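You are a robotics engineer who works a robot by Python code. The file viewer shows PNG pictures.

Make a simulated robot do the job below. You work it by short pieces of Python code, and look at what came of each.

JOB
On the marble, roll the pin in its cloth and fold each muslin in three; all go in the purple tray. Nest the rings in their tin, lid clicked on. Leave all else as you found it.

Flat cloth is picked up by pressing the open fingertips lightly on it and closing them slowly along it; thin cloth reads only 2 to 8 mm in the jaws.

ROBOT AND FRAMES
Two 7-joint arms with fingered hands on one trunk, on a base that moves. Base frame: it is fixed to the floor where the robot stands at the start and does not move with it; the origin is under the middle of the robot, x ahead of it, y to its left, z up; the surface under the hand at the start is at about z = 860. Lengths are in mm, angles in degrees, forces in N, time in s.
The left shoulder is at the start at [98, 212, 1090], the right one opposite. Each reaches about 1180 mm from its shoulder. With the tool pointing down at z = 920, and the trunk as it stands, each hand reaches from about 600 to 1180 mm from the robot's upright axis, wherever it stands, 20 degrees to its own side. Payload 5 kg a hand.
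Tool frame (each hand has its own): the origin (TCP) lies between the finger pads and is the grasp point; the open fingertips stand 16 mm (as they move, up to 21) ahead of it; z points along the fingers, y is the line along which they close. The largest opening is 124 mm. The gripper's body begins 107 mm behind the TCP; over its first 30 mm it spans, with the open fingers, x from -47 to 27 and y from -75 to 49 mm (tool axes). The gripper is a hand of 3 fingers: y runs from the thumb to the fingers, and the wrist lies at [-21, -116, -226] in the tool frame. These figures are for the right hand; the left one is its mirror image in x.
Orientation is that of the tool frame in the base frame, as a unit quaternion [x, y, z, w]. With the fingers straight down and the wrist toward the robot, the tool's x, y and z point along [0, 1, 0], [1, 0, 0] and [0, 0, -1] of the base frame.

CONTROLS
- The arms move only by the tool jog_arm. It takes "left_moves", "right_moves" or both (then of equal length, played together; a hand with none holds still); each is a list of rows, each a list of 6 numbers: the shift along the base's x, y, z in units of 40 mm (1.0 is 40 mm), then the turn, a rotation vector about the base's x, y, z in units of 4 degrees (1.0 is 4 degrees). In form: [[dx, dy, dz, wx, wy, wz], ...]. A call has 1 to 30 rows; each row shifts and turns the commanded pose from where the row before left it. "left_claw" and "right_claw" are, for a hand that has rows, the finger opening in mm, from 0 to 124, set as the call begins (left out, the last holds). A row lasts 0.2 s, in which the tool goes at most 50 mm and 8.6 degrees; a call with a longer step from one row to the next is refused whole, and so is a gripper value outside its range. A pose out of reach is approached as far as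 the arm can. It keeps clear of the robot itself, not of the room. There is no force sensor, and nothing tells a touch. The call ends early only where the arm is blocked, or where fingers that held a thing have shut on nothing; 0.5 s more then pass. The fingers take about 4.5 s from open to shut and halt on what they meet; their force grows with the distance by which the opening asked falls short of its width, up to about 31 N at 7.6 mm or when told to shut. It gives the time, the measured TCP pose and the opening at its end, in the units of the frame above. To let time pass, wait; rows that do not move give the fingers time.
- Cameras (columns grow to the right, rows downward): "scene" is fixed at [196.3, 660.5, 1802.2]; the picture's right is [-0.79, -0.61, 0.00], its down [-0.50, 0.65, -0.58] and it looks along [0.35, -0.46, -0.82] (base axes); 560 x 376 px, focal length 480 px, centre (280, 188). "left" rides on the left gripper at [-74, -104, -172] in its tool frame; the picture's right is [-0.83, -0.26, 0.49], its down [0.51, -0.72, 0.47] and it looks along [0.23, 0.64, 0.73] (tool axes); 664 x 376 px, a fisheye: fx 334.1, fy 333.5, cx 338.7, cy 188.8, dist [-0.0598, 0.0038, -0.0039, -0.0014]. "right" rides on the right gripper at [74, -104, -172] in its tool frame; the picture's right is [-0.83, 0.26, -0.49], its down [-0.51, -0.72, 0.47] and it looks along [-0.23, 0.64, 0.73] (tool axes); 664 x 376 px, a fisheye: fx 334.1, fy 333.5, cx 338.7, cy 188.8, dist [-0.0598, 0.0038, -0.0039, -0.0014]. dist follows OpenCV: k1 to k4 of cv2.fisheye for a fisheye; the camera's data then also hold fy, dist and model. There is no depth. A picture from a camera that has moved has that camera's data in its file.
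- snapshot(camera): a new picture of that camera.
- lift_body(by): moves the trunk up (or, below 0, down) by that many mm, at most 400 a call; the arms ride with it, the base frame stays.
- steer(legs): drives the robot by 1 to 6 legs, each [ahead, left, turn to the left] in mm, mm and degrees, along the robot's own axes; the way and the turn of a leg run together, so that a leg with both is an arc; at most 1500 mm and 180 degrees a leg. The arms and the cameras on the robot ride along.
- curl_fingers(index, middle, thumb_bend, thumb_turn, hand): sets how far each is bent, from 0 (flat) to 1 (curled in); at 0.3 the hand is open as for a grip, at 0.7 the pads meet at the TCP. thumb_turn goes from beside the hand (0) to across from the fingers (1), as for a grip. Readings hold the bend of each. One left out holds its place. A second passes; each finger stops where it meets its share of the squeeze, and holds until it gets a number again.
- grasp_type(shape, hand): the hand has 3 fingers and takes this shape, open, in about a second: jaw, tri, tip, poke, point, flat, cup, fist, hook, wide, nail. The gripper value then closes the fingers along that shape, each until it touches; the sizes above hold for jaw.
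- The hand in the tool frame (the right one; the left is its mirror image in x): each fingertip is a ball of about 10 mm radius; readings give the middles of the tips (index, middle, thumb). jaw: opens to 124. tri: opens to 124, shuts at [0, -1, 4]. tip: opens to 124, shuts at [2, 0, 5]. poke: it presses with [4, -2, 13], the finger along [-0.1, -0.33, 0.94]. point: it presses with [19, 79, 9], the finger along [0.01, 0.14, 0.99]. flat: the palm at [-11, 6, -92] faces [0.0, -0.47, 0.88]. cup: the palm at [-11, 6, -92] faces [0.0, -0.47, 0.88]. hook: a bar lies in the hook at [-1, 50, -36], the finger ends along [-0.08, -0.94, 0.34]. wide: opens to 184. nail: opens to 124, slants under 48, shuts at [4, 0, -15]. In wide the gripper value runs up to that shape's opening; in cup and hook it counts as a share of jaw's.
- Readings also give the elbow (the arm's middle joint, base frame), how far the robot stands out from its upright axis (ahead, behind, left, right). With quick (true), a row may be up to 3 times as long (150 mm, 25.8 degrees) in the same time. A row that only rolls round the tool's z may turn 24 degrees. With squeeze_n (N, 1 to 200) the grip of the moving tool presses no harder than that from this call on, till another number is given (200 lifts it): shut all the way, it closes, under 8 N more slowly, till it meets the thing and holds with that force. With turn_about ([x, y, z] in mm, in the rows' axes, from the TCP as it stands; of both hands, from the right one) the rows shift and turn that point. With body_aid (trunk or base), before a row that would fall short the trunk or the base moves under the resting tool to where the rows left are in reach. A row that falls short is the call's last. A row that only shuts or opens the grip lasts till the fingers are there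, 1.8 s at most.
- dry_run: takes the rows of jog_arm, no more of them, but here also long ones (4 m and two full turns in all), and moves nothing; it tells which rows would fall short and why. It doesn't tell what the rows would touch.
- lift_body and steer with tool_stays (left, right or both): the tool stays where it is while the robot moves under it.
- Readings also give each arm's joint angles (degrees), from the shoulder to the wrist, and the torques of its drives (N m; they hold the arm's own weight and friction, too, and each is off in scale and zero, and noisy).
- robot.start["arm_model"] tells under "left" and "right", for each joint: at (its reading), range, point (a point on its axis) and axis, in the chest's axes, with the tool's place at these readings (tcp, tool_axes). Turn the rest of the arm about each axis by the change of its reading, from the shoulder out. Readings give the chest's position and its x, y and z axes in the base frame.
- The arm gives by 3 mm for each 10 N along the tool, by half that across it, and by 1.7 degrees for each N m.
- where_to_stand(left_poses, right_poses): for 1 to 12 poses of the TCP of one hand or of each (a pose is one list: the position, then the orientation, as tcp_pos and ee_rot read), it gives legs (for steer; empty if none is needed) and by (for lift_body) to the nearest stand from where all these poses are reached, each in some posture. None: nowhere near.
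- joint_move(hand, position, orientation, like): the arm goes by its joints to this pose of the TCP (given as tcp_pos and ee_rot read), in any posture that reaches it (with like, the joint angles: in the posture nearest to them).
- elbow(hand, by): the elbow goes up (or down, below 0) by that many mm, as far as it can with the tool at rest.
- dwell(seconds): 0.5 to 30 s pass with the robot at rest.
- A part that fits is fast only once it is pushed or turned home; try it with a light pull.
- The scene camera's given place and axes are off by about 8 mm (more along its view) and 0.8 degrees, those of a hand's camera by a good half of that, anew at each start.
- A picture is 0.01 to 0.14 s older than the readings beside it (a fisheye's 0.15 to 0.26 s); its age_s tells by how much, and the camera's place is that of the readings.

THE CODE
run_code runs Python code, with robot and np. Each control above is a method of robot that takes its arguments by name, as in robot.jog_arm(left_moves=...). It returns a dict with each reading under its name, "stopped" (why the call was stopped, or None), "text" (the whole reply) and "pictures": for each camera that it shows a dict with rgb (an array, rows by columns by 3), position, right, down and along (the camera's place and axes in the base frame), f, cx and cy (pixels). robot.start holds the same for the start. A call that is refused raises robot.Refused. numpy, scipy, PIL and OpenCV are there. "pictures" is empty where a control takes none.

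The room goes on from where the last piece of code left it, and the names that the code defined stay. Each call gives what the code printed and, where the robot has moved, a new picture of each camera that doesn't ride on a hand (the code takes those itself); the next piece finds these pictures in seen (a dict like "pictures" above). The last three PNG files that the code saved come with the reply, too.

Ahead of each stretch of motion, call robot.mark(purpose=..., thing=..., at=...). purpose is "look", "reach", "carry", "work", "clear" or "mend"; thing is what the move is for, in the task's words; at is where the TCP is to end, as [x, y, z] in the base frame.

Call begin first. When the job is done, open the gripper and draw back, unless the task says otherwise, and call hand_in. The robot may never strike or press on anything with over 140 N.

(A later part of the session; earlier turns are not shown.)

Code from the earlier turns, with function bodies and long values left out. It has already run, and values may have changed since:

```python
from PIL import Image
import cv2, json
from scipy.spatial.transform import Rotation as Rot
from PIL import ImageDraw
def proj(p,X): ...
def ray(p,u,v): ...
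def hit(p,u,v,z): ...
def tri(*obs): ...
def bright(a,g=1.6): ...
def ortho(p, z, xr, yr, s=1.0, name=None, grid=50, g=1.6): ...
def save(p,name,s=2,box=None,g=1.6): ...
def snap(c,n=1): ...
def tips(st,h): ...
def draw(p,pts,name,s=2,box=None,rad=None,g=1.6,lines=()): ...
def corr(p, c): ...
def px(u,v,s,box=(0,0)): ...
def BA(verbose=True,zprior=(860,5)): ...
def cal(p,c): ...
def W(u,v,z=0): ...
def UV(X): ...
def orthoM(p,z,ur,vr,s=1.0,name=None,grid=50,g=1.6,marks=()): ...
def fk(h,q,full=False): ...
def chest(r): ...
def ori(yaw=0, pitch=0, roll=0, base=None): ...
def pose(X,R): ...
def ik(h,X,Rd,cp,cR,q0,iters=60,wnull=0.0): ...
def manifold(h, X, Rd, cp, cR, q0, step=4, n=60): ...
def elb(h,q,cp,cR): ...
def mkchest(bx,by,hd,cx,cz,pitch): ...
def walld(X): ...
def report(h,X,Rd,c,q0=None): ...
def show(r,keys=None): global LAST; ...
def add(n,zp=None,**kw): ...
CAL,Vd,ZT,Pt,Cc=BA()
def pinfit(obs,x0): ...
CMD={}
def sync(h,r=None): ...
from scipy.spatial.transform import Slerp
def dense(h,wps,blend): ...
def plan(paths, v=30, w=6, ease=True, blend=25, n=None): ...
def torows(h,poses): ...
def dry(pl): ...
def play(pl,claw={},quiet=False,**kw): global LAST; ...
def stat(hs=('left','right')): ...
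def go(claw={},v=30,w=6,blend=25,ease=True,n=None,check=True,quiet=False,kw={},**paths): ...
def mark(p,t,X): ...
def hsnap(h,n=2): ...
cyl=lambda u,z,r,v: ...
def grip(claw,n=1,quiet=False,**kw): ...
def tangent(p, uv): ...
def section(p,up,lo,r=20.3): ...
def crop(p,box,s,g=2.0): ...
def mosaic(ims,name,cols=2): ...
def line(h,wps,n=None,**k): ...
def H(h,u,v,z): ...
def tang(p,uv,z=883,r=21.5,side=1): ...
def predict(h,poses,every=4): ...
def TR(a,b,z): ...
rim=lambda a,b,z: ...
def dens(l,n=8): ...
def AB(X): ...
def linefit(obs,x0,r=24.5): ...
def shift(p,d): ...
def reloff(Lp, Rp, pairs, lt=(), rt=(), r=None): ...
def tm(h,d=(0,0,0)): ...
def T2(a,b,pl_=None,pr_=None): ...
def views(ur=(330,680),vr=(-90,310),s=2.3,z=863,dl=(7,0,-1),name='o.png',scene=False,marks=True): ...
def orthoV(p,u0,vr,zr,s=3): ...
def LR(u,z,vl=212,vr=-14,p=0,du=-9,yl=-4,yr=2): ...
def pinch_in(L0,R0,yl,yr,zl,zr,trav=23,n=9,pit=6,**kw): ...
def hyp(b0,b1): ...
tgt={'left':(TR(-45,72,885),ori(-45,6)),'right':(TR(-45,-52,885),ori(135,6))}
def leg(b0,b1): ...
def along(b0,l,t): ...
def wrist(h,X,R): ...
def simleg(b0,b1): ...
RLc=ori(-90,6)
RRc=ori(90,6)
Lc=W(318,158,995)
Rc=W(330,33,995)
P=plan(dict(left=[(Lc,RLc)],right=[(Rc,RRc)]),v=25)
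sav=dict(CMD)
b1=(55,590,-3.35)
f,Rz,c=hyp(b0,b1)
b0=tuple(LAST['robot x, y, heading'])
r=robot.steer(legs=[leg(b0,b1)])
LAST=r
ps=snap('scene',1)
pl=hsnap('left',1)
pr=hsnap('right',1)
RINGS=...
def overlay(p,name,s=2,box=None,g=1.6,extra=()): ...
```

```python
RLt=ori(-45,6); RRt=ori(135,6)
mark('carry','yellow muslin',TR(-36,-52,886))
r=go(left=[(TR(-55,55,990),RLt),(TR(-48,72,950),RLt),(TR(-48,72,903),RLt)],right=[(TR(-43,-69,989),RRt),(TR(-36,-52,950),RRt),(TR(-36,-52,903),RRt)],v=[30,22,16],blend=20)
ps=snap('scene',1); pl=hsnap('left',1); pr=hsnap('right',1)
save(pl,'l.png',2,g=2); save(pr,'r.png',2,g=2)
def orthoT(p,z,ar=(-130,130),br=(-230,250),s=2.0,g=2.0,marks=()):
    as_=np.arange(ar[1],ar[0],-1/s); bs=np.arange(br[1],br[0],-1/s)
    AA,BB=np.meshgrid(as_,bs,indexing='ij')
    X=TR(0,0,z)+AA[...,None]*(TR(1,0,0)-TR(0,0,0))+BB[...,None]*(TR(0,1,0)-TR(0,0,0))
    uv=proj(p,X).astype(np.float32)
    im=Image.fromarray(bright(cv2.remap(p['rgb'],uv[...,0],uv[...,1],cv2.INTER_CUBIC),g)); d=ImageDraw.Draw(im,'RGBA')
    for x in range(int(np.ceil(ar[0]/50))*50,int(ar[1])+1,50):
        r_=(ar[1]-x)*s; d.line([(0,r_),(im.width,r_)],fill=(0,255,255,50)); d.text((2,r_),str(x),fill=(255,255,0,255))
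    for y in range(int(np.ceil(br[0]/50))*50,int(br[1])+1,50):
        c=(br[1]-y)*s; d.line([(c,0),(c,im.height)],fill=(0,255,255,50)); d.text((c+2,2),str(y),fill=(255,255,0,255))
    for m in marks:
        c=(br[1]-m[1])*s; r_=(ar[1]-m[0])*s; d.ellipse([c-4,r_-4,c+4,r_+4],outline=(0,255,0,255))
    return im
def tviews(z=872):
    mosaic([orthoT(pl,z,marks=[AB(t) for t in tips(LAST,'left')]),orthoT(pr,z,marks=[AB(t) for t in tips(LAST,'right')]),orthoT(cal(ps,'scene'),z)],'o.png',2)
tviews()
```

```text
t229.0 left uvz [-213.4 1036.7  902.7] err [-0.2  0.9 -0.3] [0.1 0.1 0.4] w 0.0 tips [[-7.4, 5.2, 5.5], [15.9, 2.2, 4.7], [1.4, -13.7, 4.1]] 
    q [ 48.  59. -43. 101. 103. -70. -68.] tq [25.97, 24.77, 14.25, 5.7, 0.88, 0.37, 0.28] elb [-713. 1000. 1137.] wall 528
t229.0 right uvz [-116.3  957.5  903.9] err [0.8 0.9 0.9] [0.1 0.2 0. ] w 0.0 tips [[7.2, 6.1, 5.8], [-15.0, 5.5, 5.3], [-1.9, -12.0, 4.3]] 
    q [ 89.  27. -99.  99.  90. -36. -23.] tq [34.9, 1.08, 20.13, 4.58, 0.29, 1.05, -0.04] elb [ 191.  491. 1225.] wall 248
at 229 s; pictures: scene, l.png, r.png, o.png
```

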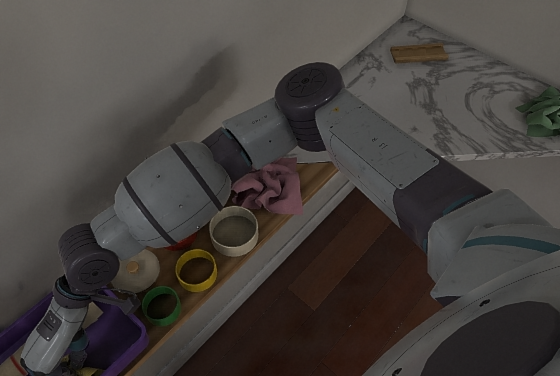

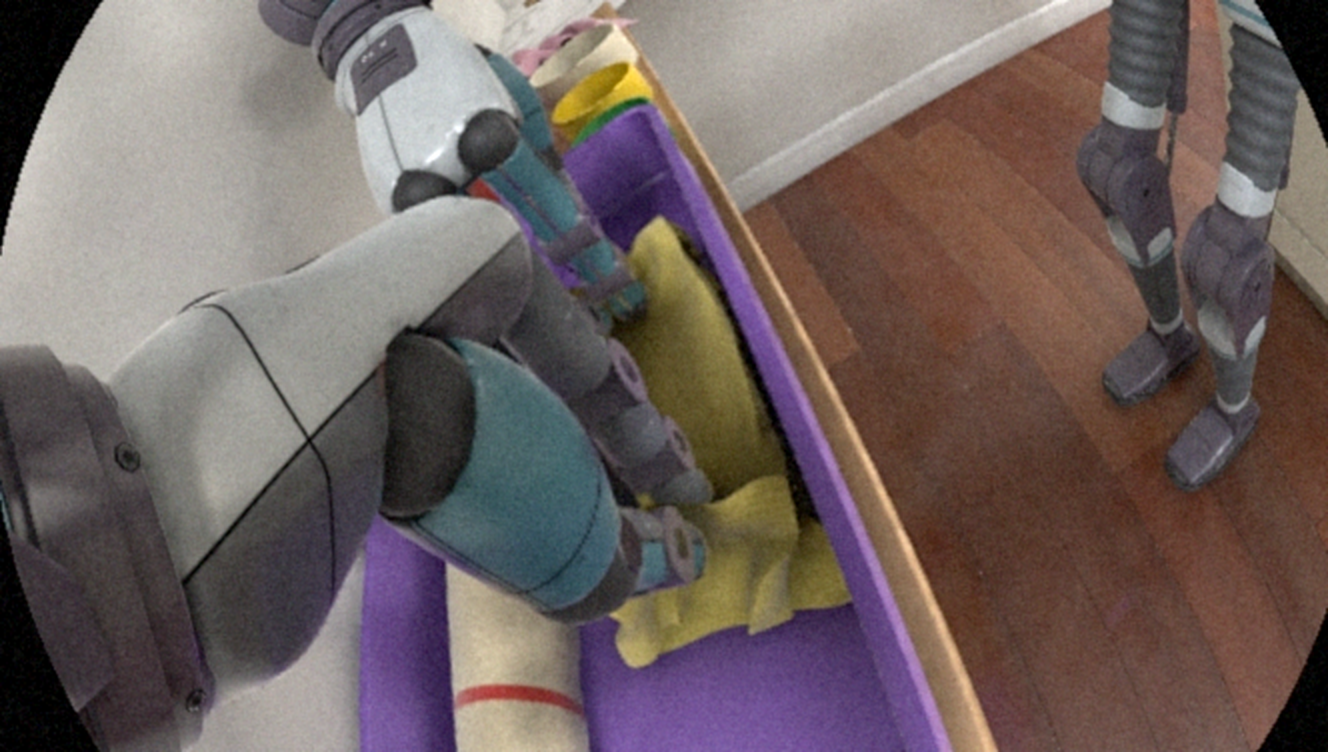

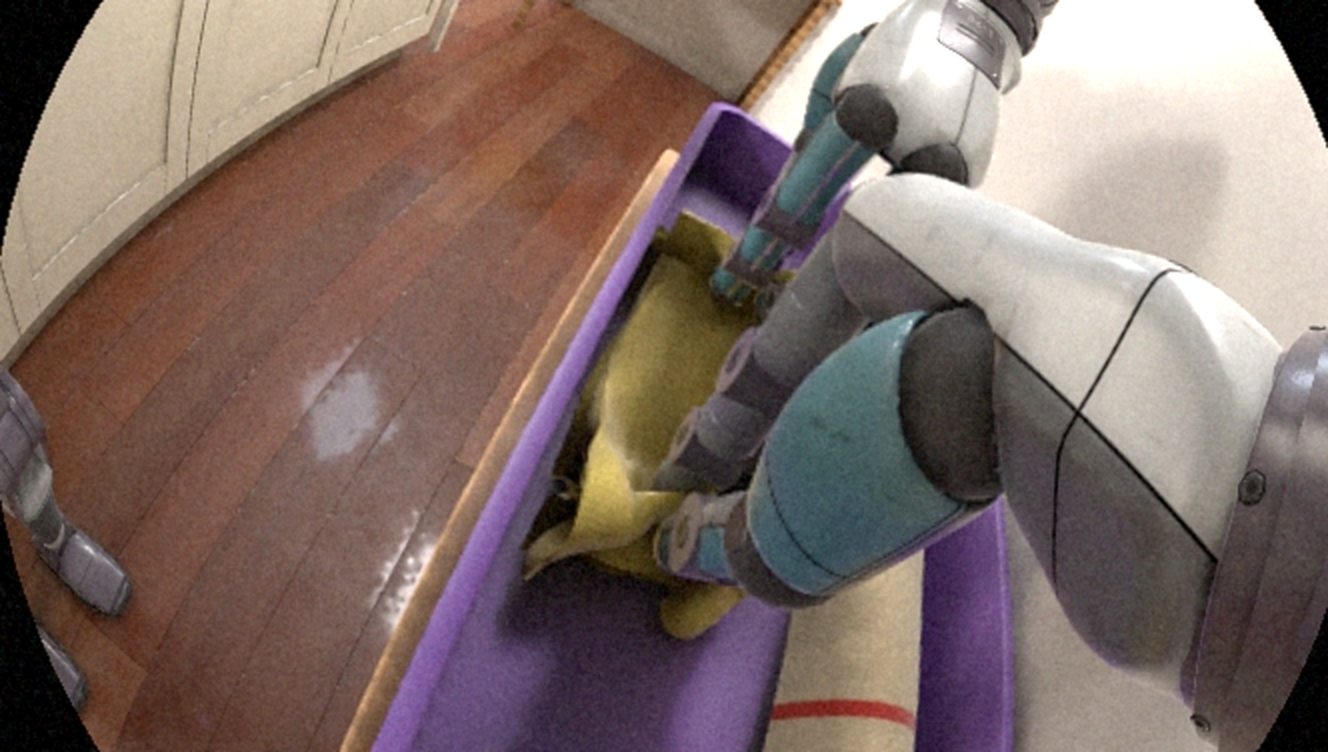

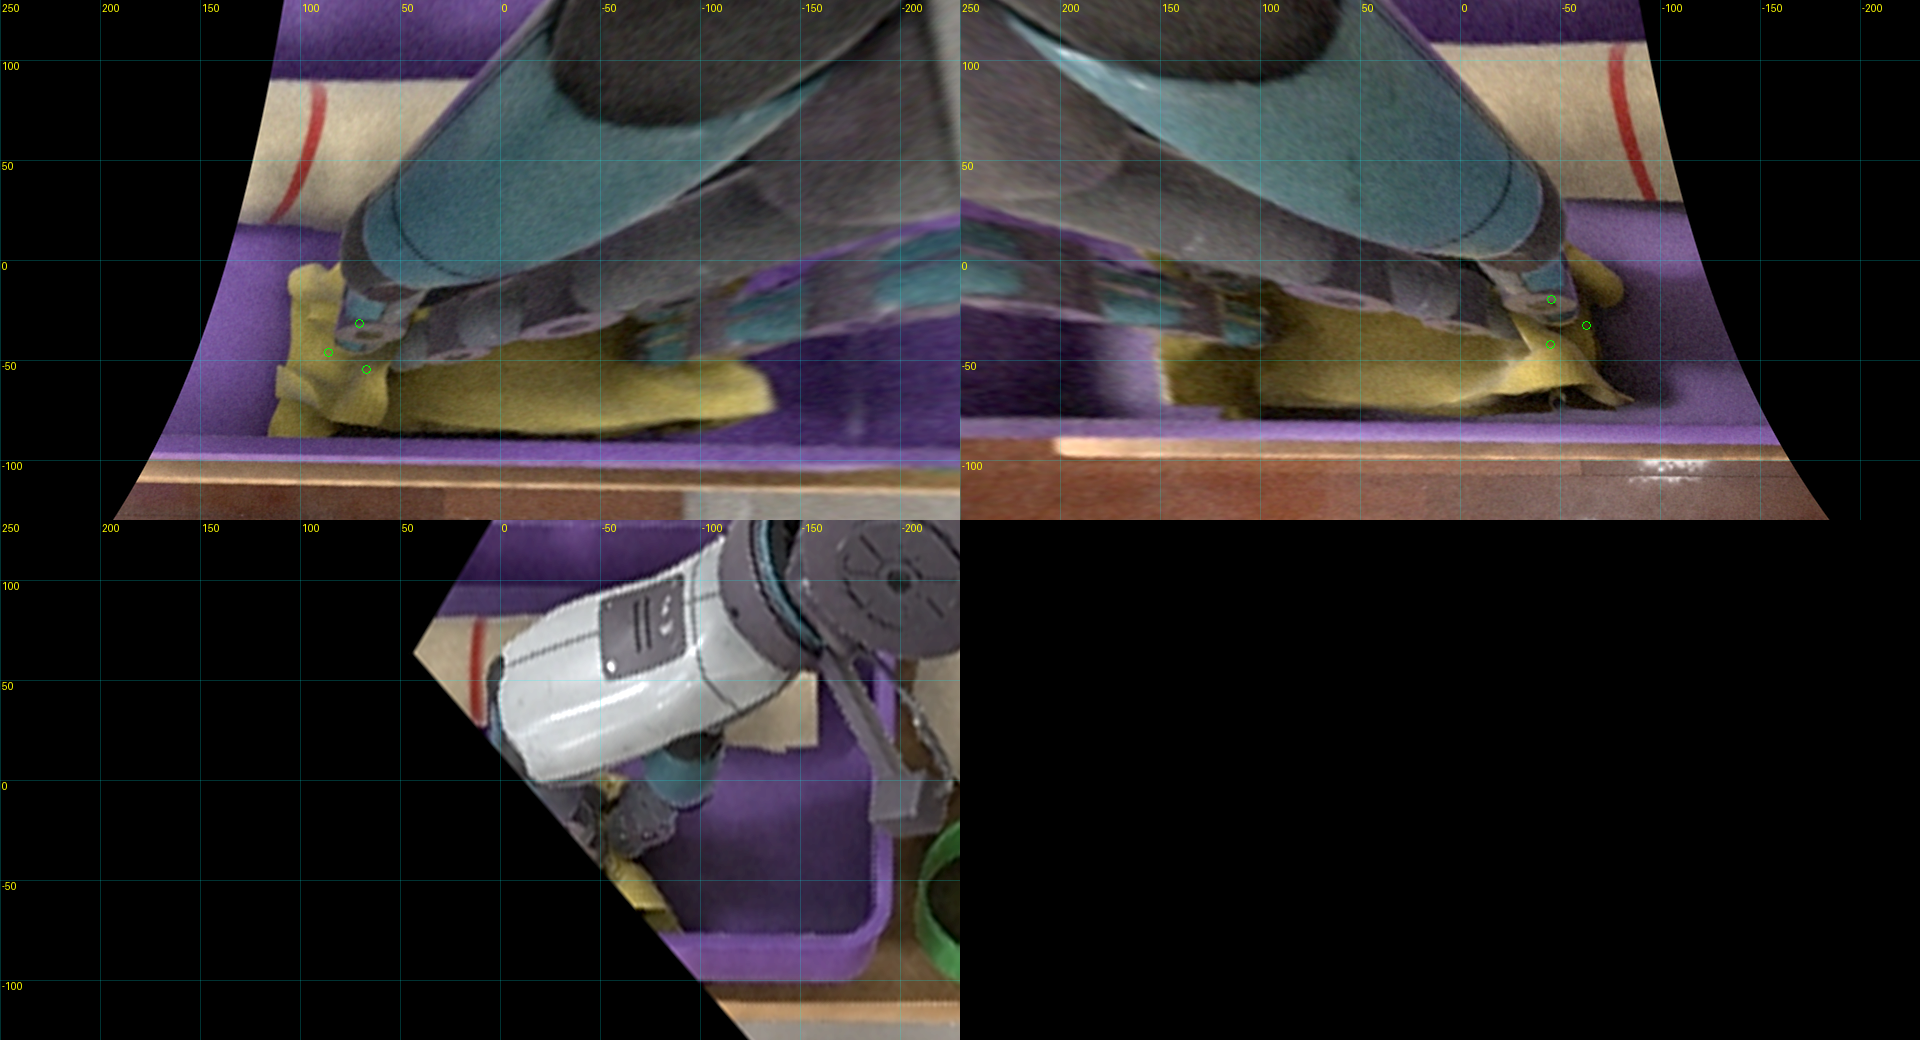

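```python
r=go(left=[(TR(-41,72,894),RLt),(TR(-41,72,885),RLt)],right=[(TR(-29,-52,894),RRt),(TR(-29,-52,885),RRt)],v=[8,5],blend=3)
```

```text
t230.2 left uvz [-208.2 1041.4  887.9] err [0.  0.7 2.9] [0.2 0.  0.4] w 0.0 tips [[-7.4, 5.2, 5.5], [15.9, 2.2, 4.7], [1.4, -13.7, 4.1]] 
    q [ 47.  58. -44.  99. 102. -70. -69.] tq [23.1, 23.11, 11.35, 5.58, 0.3, 0.18, 0.37] elb [-705.  998. 1128.] wall 523
t230.2 right uvz [-112.   961.9  887.6] err [0.1 0.3 2.6] [0.1 0.2 0.1] w 0.0 tips [[7.2, 6.1, 5.8], [-15.0, 5.5, 5.3], [-1.9, -12.0, 4.3]] 
    q [ 88.  26. -99.  97.  90. -36. -26.] tq [33.64, 1.8, 18.02, 5.11, 0.1, 0.85, -0.05] elb [ 187.  493. 1213.] wall 249
at 230 s; pictures: scene
```

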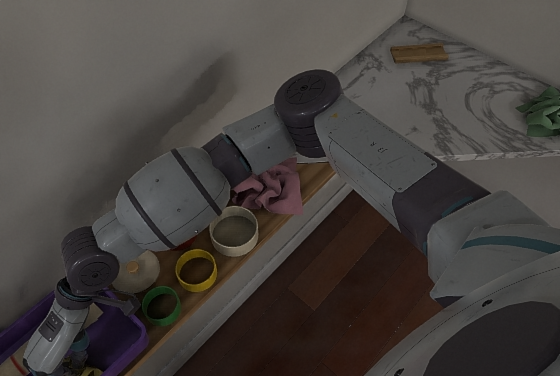

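```python
mark('clear','yellow muslin',TR(-29,-77,940))
def spread_out(aL,bL,aR,bR,z0,z1,trav=25,n=9,pit=6):
    P={'left':[],'right':[]}
    for k in range(1,n+2):
        f=min(k/n,1.); pp=pit*max(0,1-f*2); z=z0+(z1-z0)*min(1,2*f)
        P['left'].append((TR(aL,bL+trav*f,z),ori(-45,pp))); P['right'].append((TR(aR,bR-trav*f,z),ori(135,pp)))
    return P
P=spread_out(-41,72,-29,-52,885,883.5)
r=play(P,{'left':52,'right':52})
ps=snap('scene',1); pl=hsnap('left',2); pr=hsnap('right',2)
save(pl,'l.png',2,g=2); save(pr,'r.png',2,g=2); tviews()
```

```text
t233.3 left uvz [-226.1 1059.9  883.9] err [-0.2  1.4  0.4] [-0.2 -0.2 -0.1] w 52.5 tips [[-8.8, 36.3, 4.4], [16.2, 36.4, 4.8], [0.9, -37.5, 2.8]] 
    q [ 49.  59. -45.  99.  98. -72. -68.] tq [27.18, 22.83, 13.45, 5.81, 0.86, 0.47, 0.27] elb [-707. 1003. 1138.] wall 522
t233.3 right uvz [-94.2 944.1 883.8] err [0.3 0.2 0.3] [ 0.   0.  -0.2] w 39.4 tips [[7.7, 27.5, 4.0], [-15.9, 29.2, 3.3], [0.1, -29.7, 2.4]] 
    q [  90.   26. -101.   98.   88.  -40.  -21.] tq [35.92, 1.03, 19.55, 5.2, 0.26, 1.06, -0.11] elb [ 191.  495. 1230.] wall 245
at 233 s; pictures: scene, l.png, r.png, o.png
```

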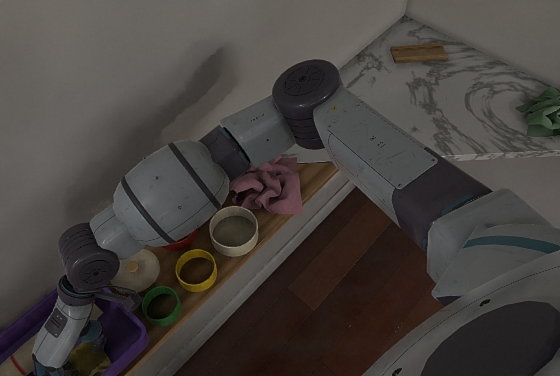

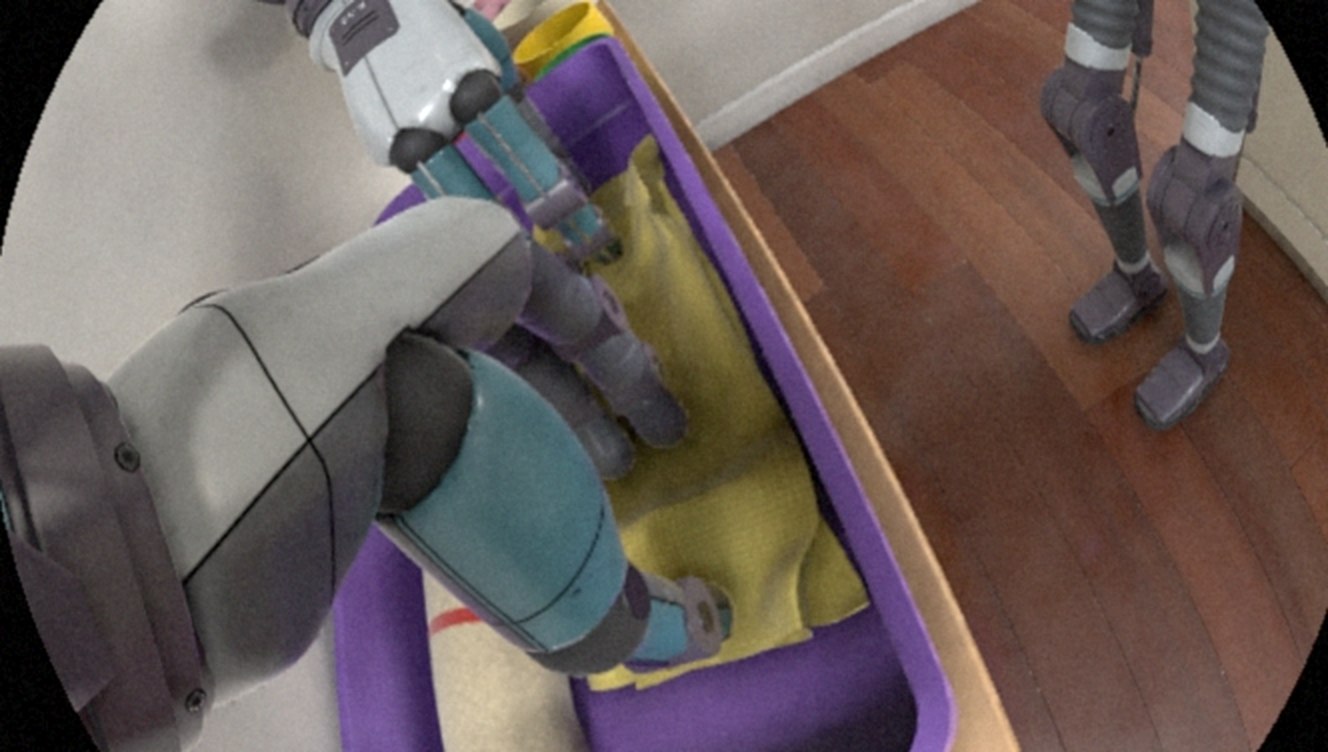

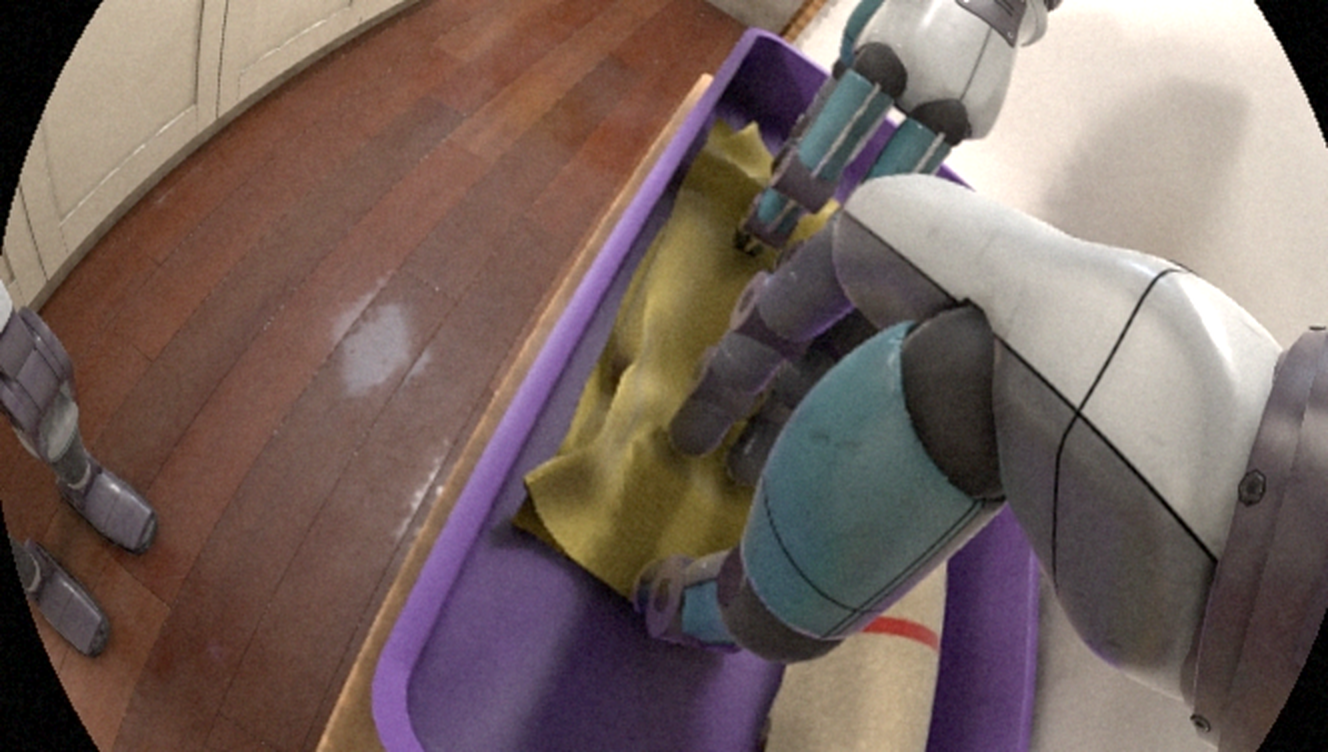

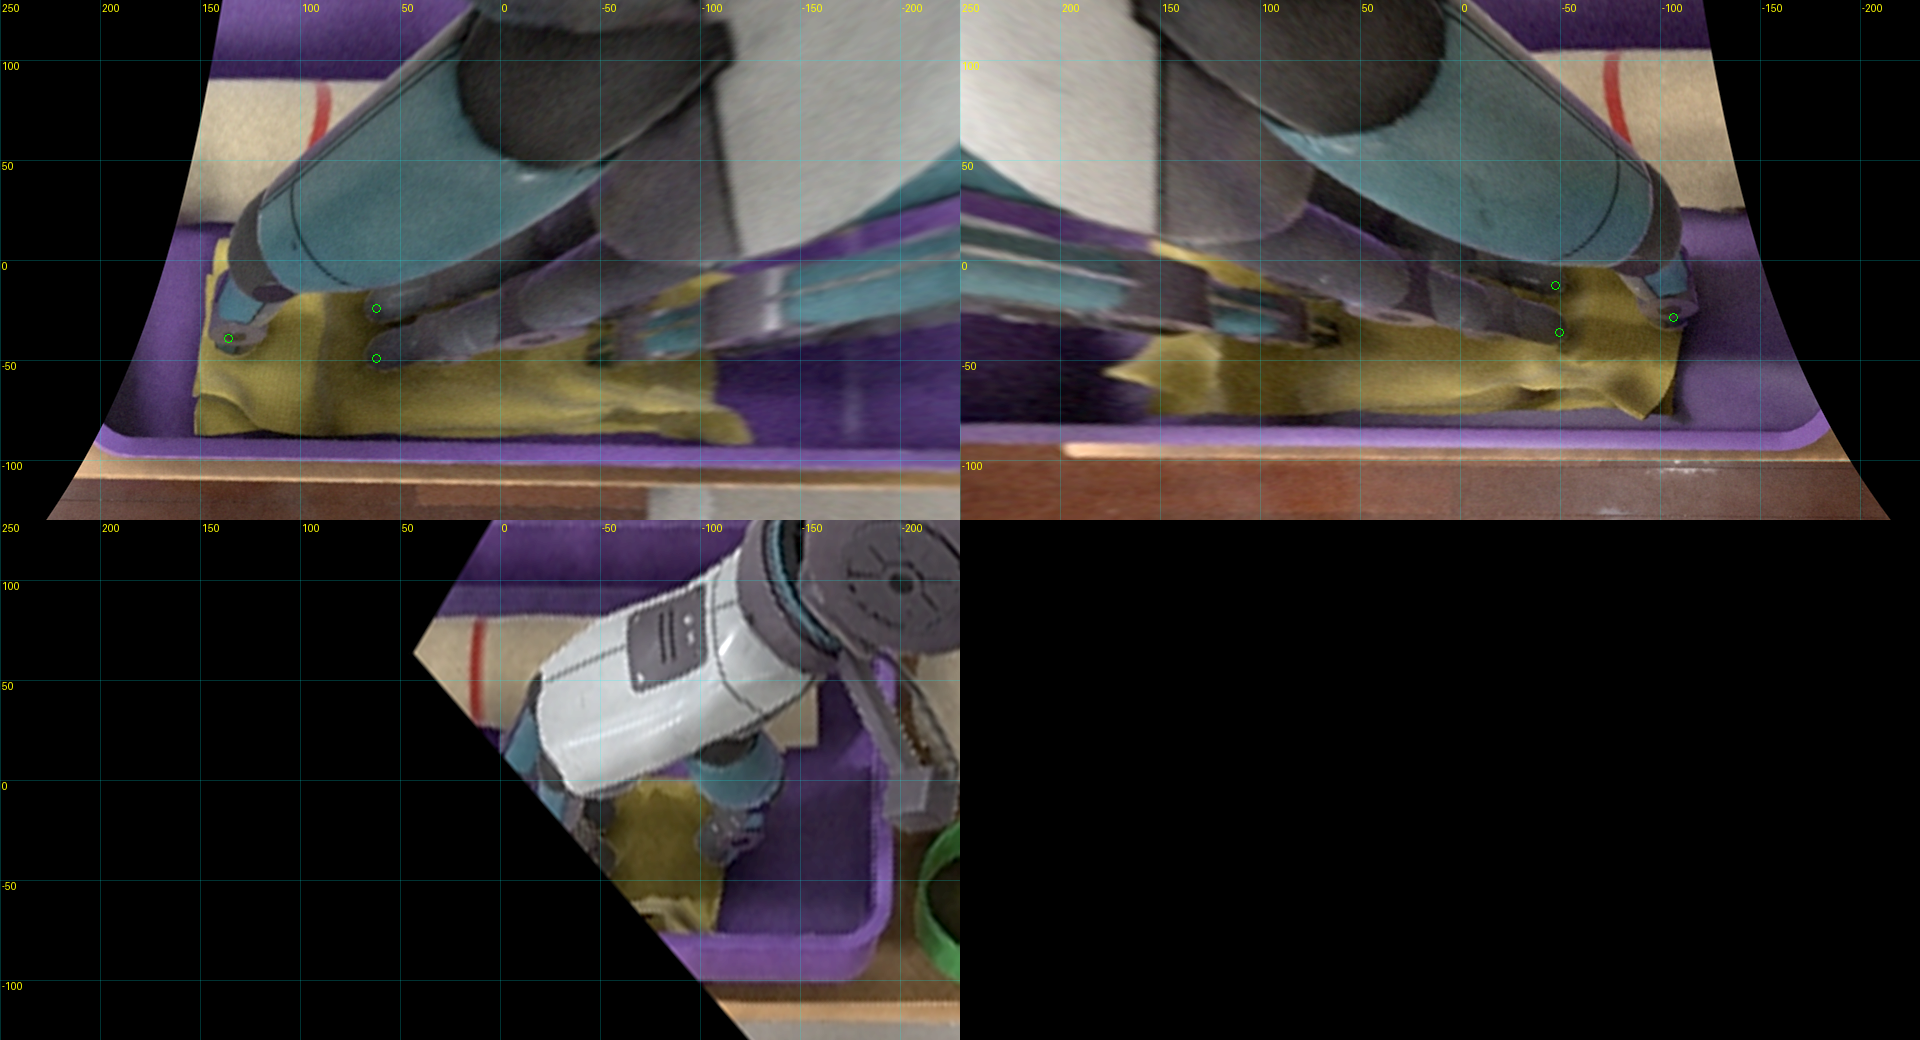

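```python
RL0=ori(-45); RR0=ori(135)
r=go(left=[(TR(-41,103,882.5),RL0)],right=[(TR(-29,-83,882.5),RR0)],claw={'left':62,'right':58},v=2,ease=False,blend=0)
mark('clear','yellow muslin',TR(-110,-290,1000))
r=go(left=[(TR(-41,103,935),RL0),(TR(-75,40,990),ori(-20)),(TR(-120,-60,1000),ori(15))],right=[(TR(-29,-83,935),RR0),(TR(-65,-170,990),ori(110)),(TR(-110,-290,1000),ori(75))],v=[18,30,30],w=8,blend=20)
ps=snap('scene',2); pl=hsnap('left',2); pr=hsnap('right',2)
save(pl,'l.png',2,g=2); save(pr,'r.png',2,g=2); tviews()
```

```text
t234.6 left uvz [-230.5 1064.2  883.2] err [-0.4  1.5  0.7] [-0.2 -0.2 -0.1] w 60.3 tips [[-8.6, 40.3, 4.9], [16.1, 41.5, 5.5], [0.0, -40.4, 3.3]] 
    q [ 49.  59. -45.  99.  98. -72. -68.] tq [25.88, 23.57, 14.25, 7.25, 0.95, 0.57, 0.25] elb [-710. 1002. 1138.] wall 524
t234.6 right uvz [-90.2 939.4 883.7] err [-0.  -0.2  1.2] [ 0.2  0.1 -0.2] w 60.0 tips [[7.3, 41.4, 5.6], [-16.6, 38.6, 4.7], [-0.2, -40.0, 3.3]] 
    q [  91.   27. -101.   99.   88.  -39.  -21.] tq [34.38, 1.78, 18.08, 4.56, 0.06, 0.71, 0.0] elb [ 195.  490. 1233.] wall 246
t238.0 left uvz [-171.1  891.7 1000.3] err [-0.4  0.2  0.3] [-0.1 -0.2  0.2] w 60.3 tips [[-8.6, 40.3, 4.9], [16.1, 41.5, 5.5], [0.0, -40.4, 3.3]] 
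    q [ 48.  58. -45. 138.  45. -74.  35.] tq [22.53, 16.97, 10.62, 7.09, -0.58, 1.07, 0.24] elb [-705.  998. 1126.] wall 523
t238.0 right uvz [-7.0000e-01  7.3530e+02  1.0006e+03] err [ 0.4 -0.7  0.6] [ 0.3 -0.2 -0.2] w 58.3 tips [[8.1, 39.3, 4.7], [-16.0, 38.7, 5.9], [-0.2, -40.0, 3.3]] 
    q [ 91.  57. -95. 138.  40. -65.  63.] tq [24.01, 3.64, 16.37, 4.85, -1.03, 0.84, -0.12] elb [ 235.  252. 1275.] wall 386
at 238 s; pictures: scene, l.png, r.png, o.png
```

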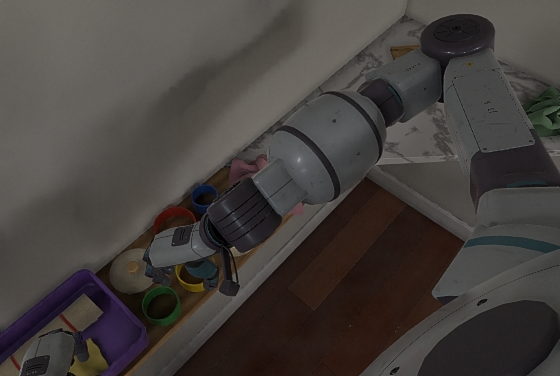

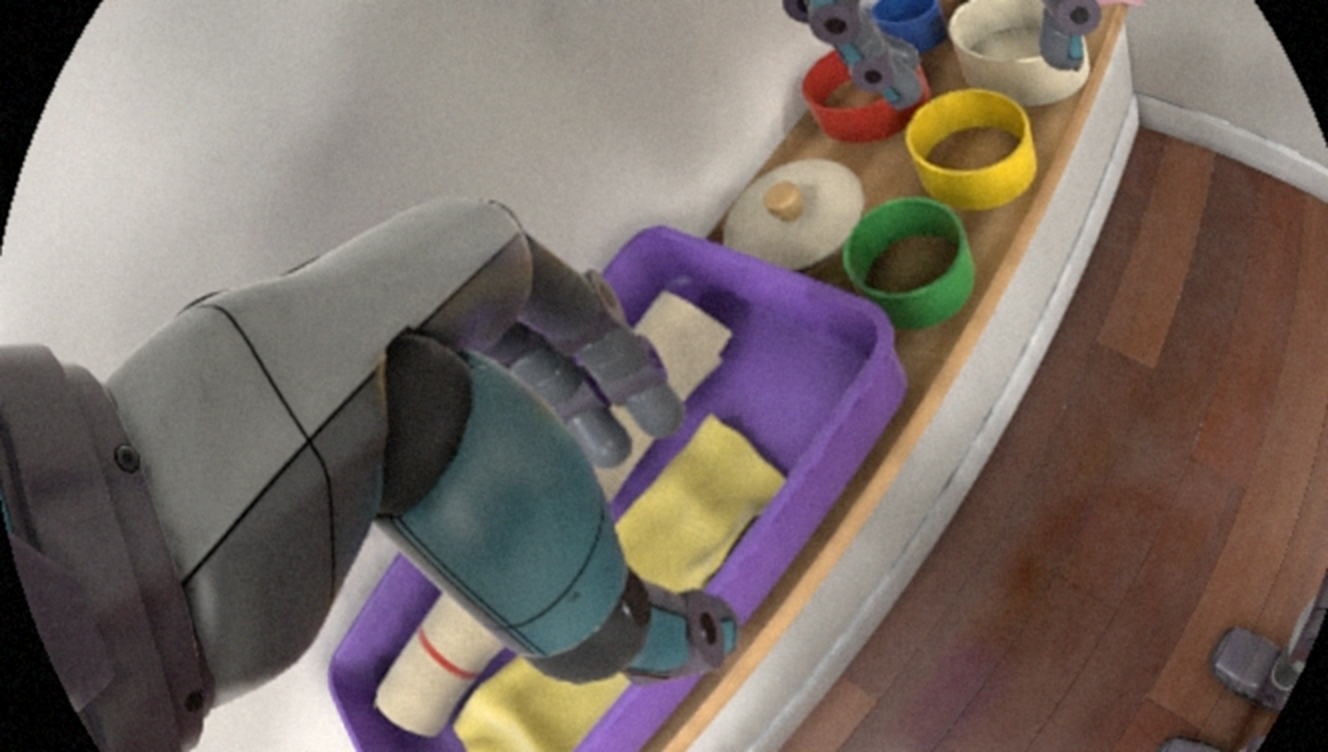

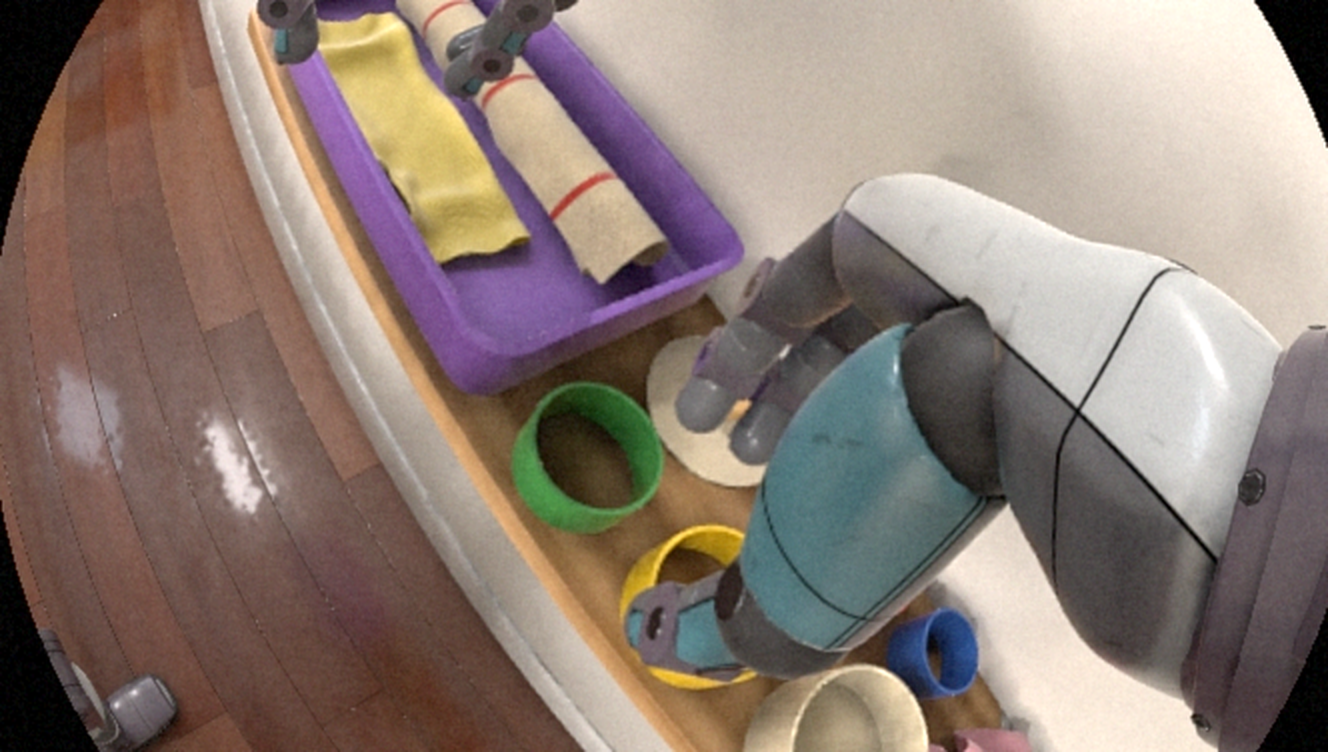

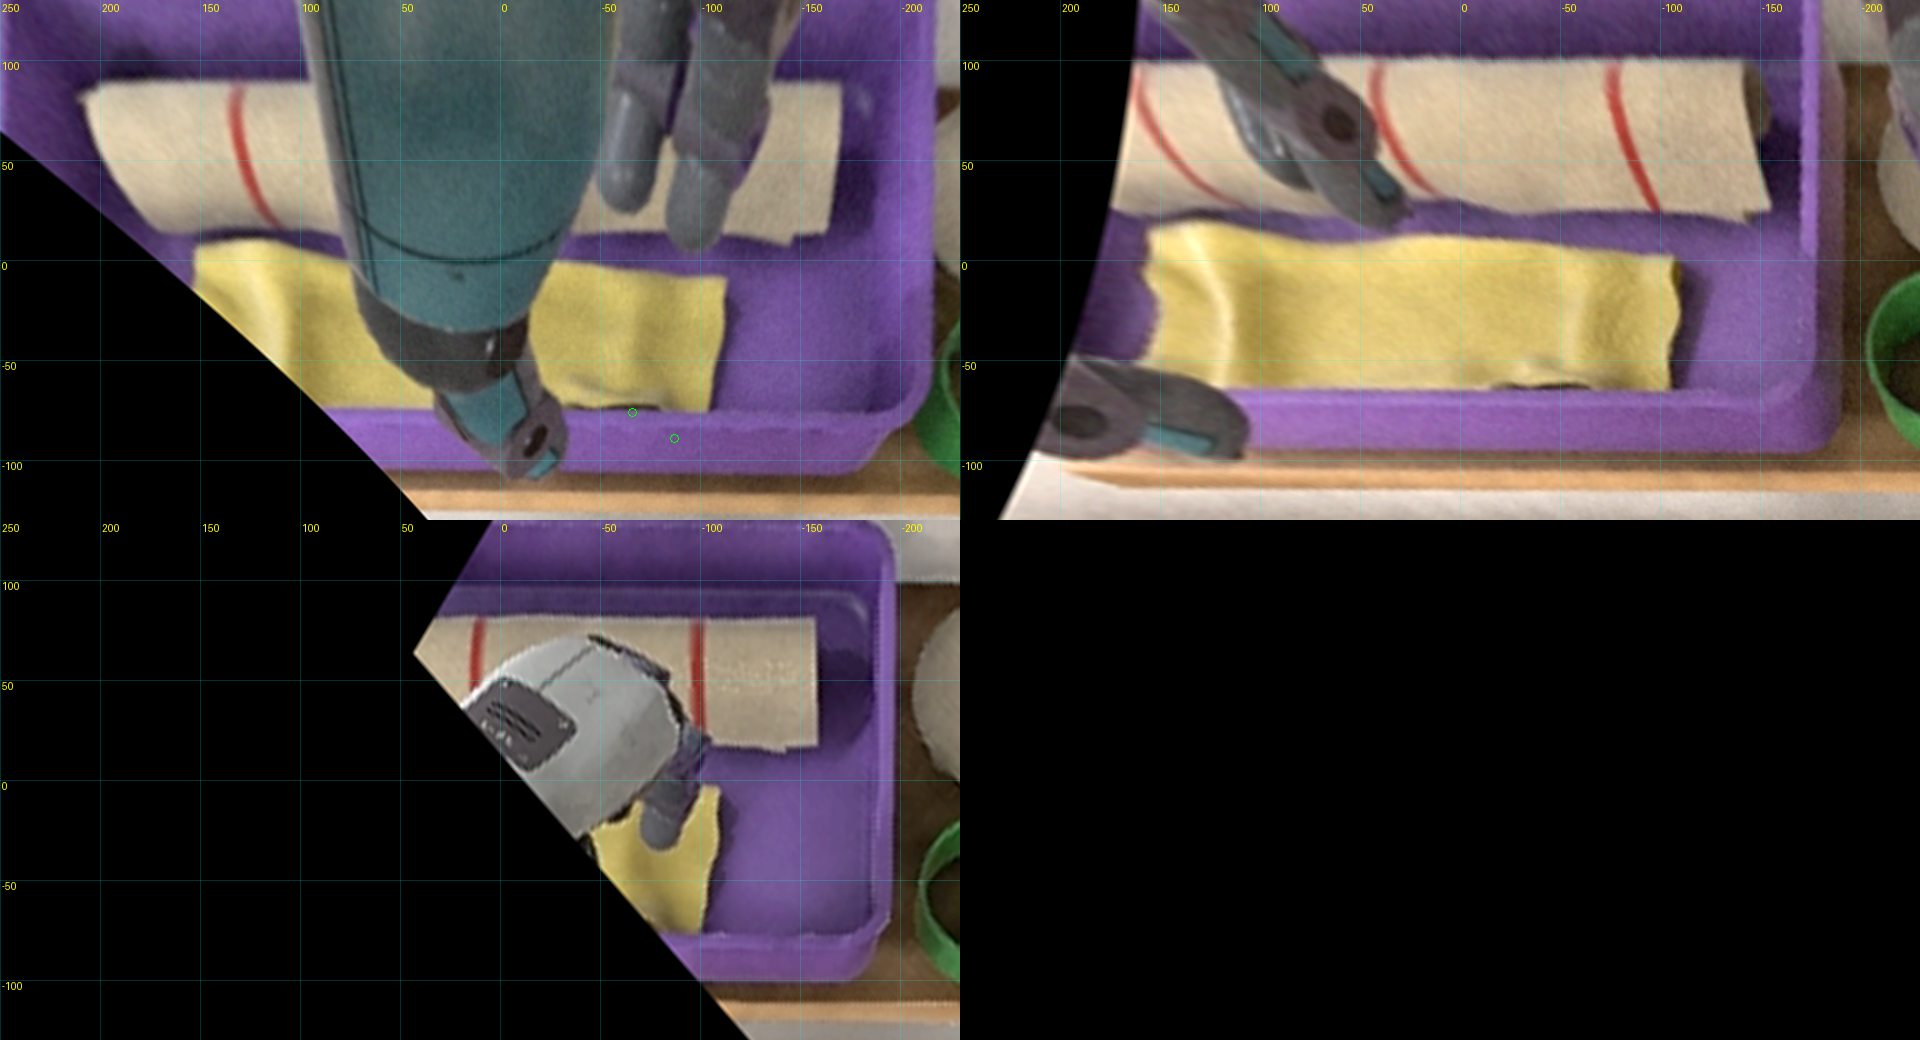

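```python
b0=tuple(LAST['robot x, y, heading']); BM=(-55,207,-48.35)
simleg(b0,BM)
```

```text
leg [  73.2 -404.8  -46.2]
[ 48. 594.  -2.] left tcp [ 553.  720. 1000.] wr 311 el 523 | right tcp [ 549.  490. 1000.] wr 301 el 386 |
[ 54. 525. -10.] left tcp [ 570.  583. 1000.] wr 274 el 434 | right tcp [ 536.  355. 1000.] wr 316 el 458 |
[ 49. 457. -18.] left tcp [ 569.  445. 1000.] wr 255 el 359 | right tcp [ 505.  224. 1000.] wr 347 el 401 |
[ 36. 390. -25.] left tcp [ 550.  308. 1000.] wr 253 el 300 | right tcp [ 456.   98. 1000.] wr 393 el 317 |
[ 14. 325. -33.] left tcp [ 512.  175. 1000.] wr 268 el 257 | right tcp [ 391.  -21. 1000.] wr 455 el 247 |
[-16. 264. -41.] left tcp [ 457.   48. 1000.] wr 300 el 232 | right tcp [ 311. -130. 1000.] wr 477 el 192 |
[-55. 207. -48.] left tcp [ 385.  -70. 1000.] wr 349 el 224 | right tcp [ 216. -227. 1000.] wr 391 el 153 |
at 238 s; pictures: none, as the robot has not moved
```

```python
mark('reach','green muslin',W(400,-280,900))
r=robot.steer(legs=[leg(b0,BM)]); LAST=r
print(r['stopped'],r['clock'],r['robot x, y, heading'],r['stands out'])
sync('left'); sync('right'); stat()
ps=snap('scene',3); pl=hsnap('left',3); pr=hsnap('right',3)
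save(pl,'l.png',2); save(pr,'r.png',2)
views(ur=(330,600),vr=(-360,-40),s=2.8,dl=(9,2,-1),z=866,scene=True)
```

```text
None 242.3 [-59.7, 200.4, -49.1] [590.0, 260.0, 690.0, 670.0]
t242.3 left uvz [ 307.6  228.9 1000.4] err [0. 0. 0.] [0. 0. 0.] w 60.3 tips [[-8.6, 40.3, 4.9], [16.1, 41.5, 5.5], [0.0, -40.4, 3.3]] 
    q [ 48.  58. -45. 138.  45. -74.  35.] tq [21.35, 17.93, 11.9, 5.76, -0.51, 1.29, 0.22] elb [  21.  691. 1126.] wall 227
t242.3 right uvz [ 309.9   -1.8 1000.3] err [0. 0. 0.] [-0.  0.  0.] w 58.3 tips [[8.1, 39.3, 4.7], [-16.0, 38.7, 5.9], [-0.2, -40.0, 3.3]] 
    q [ 91.  57. -95. 138.  40. -65.  63.] tq [23.83, 4.53, 16.39, 5.44, -0.98, 0.64, -0.01] elb [ 118. -505. 1275.] wall 151
at 242 s; pictures: scene, l.png, r.png, o.png
```

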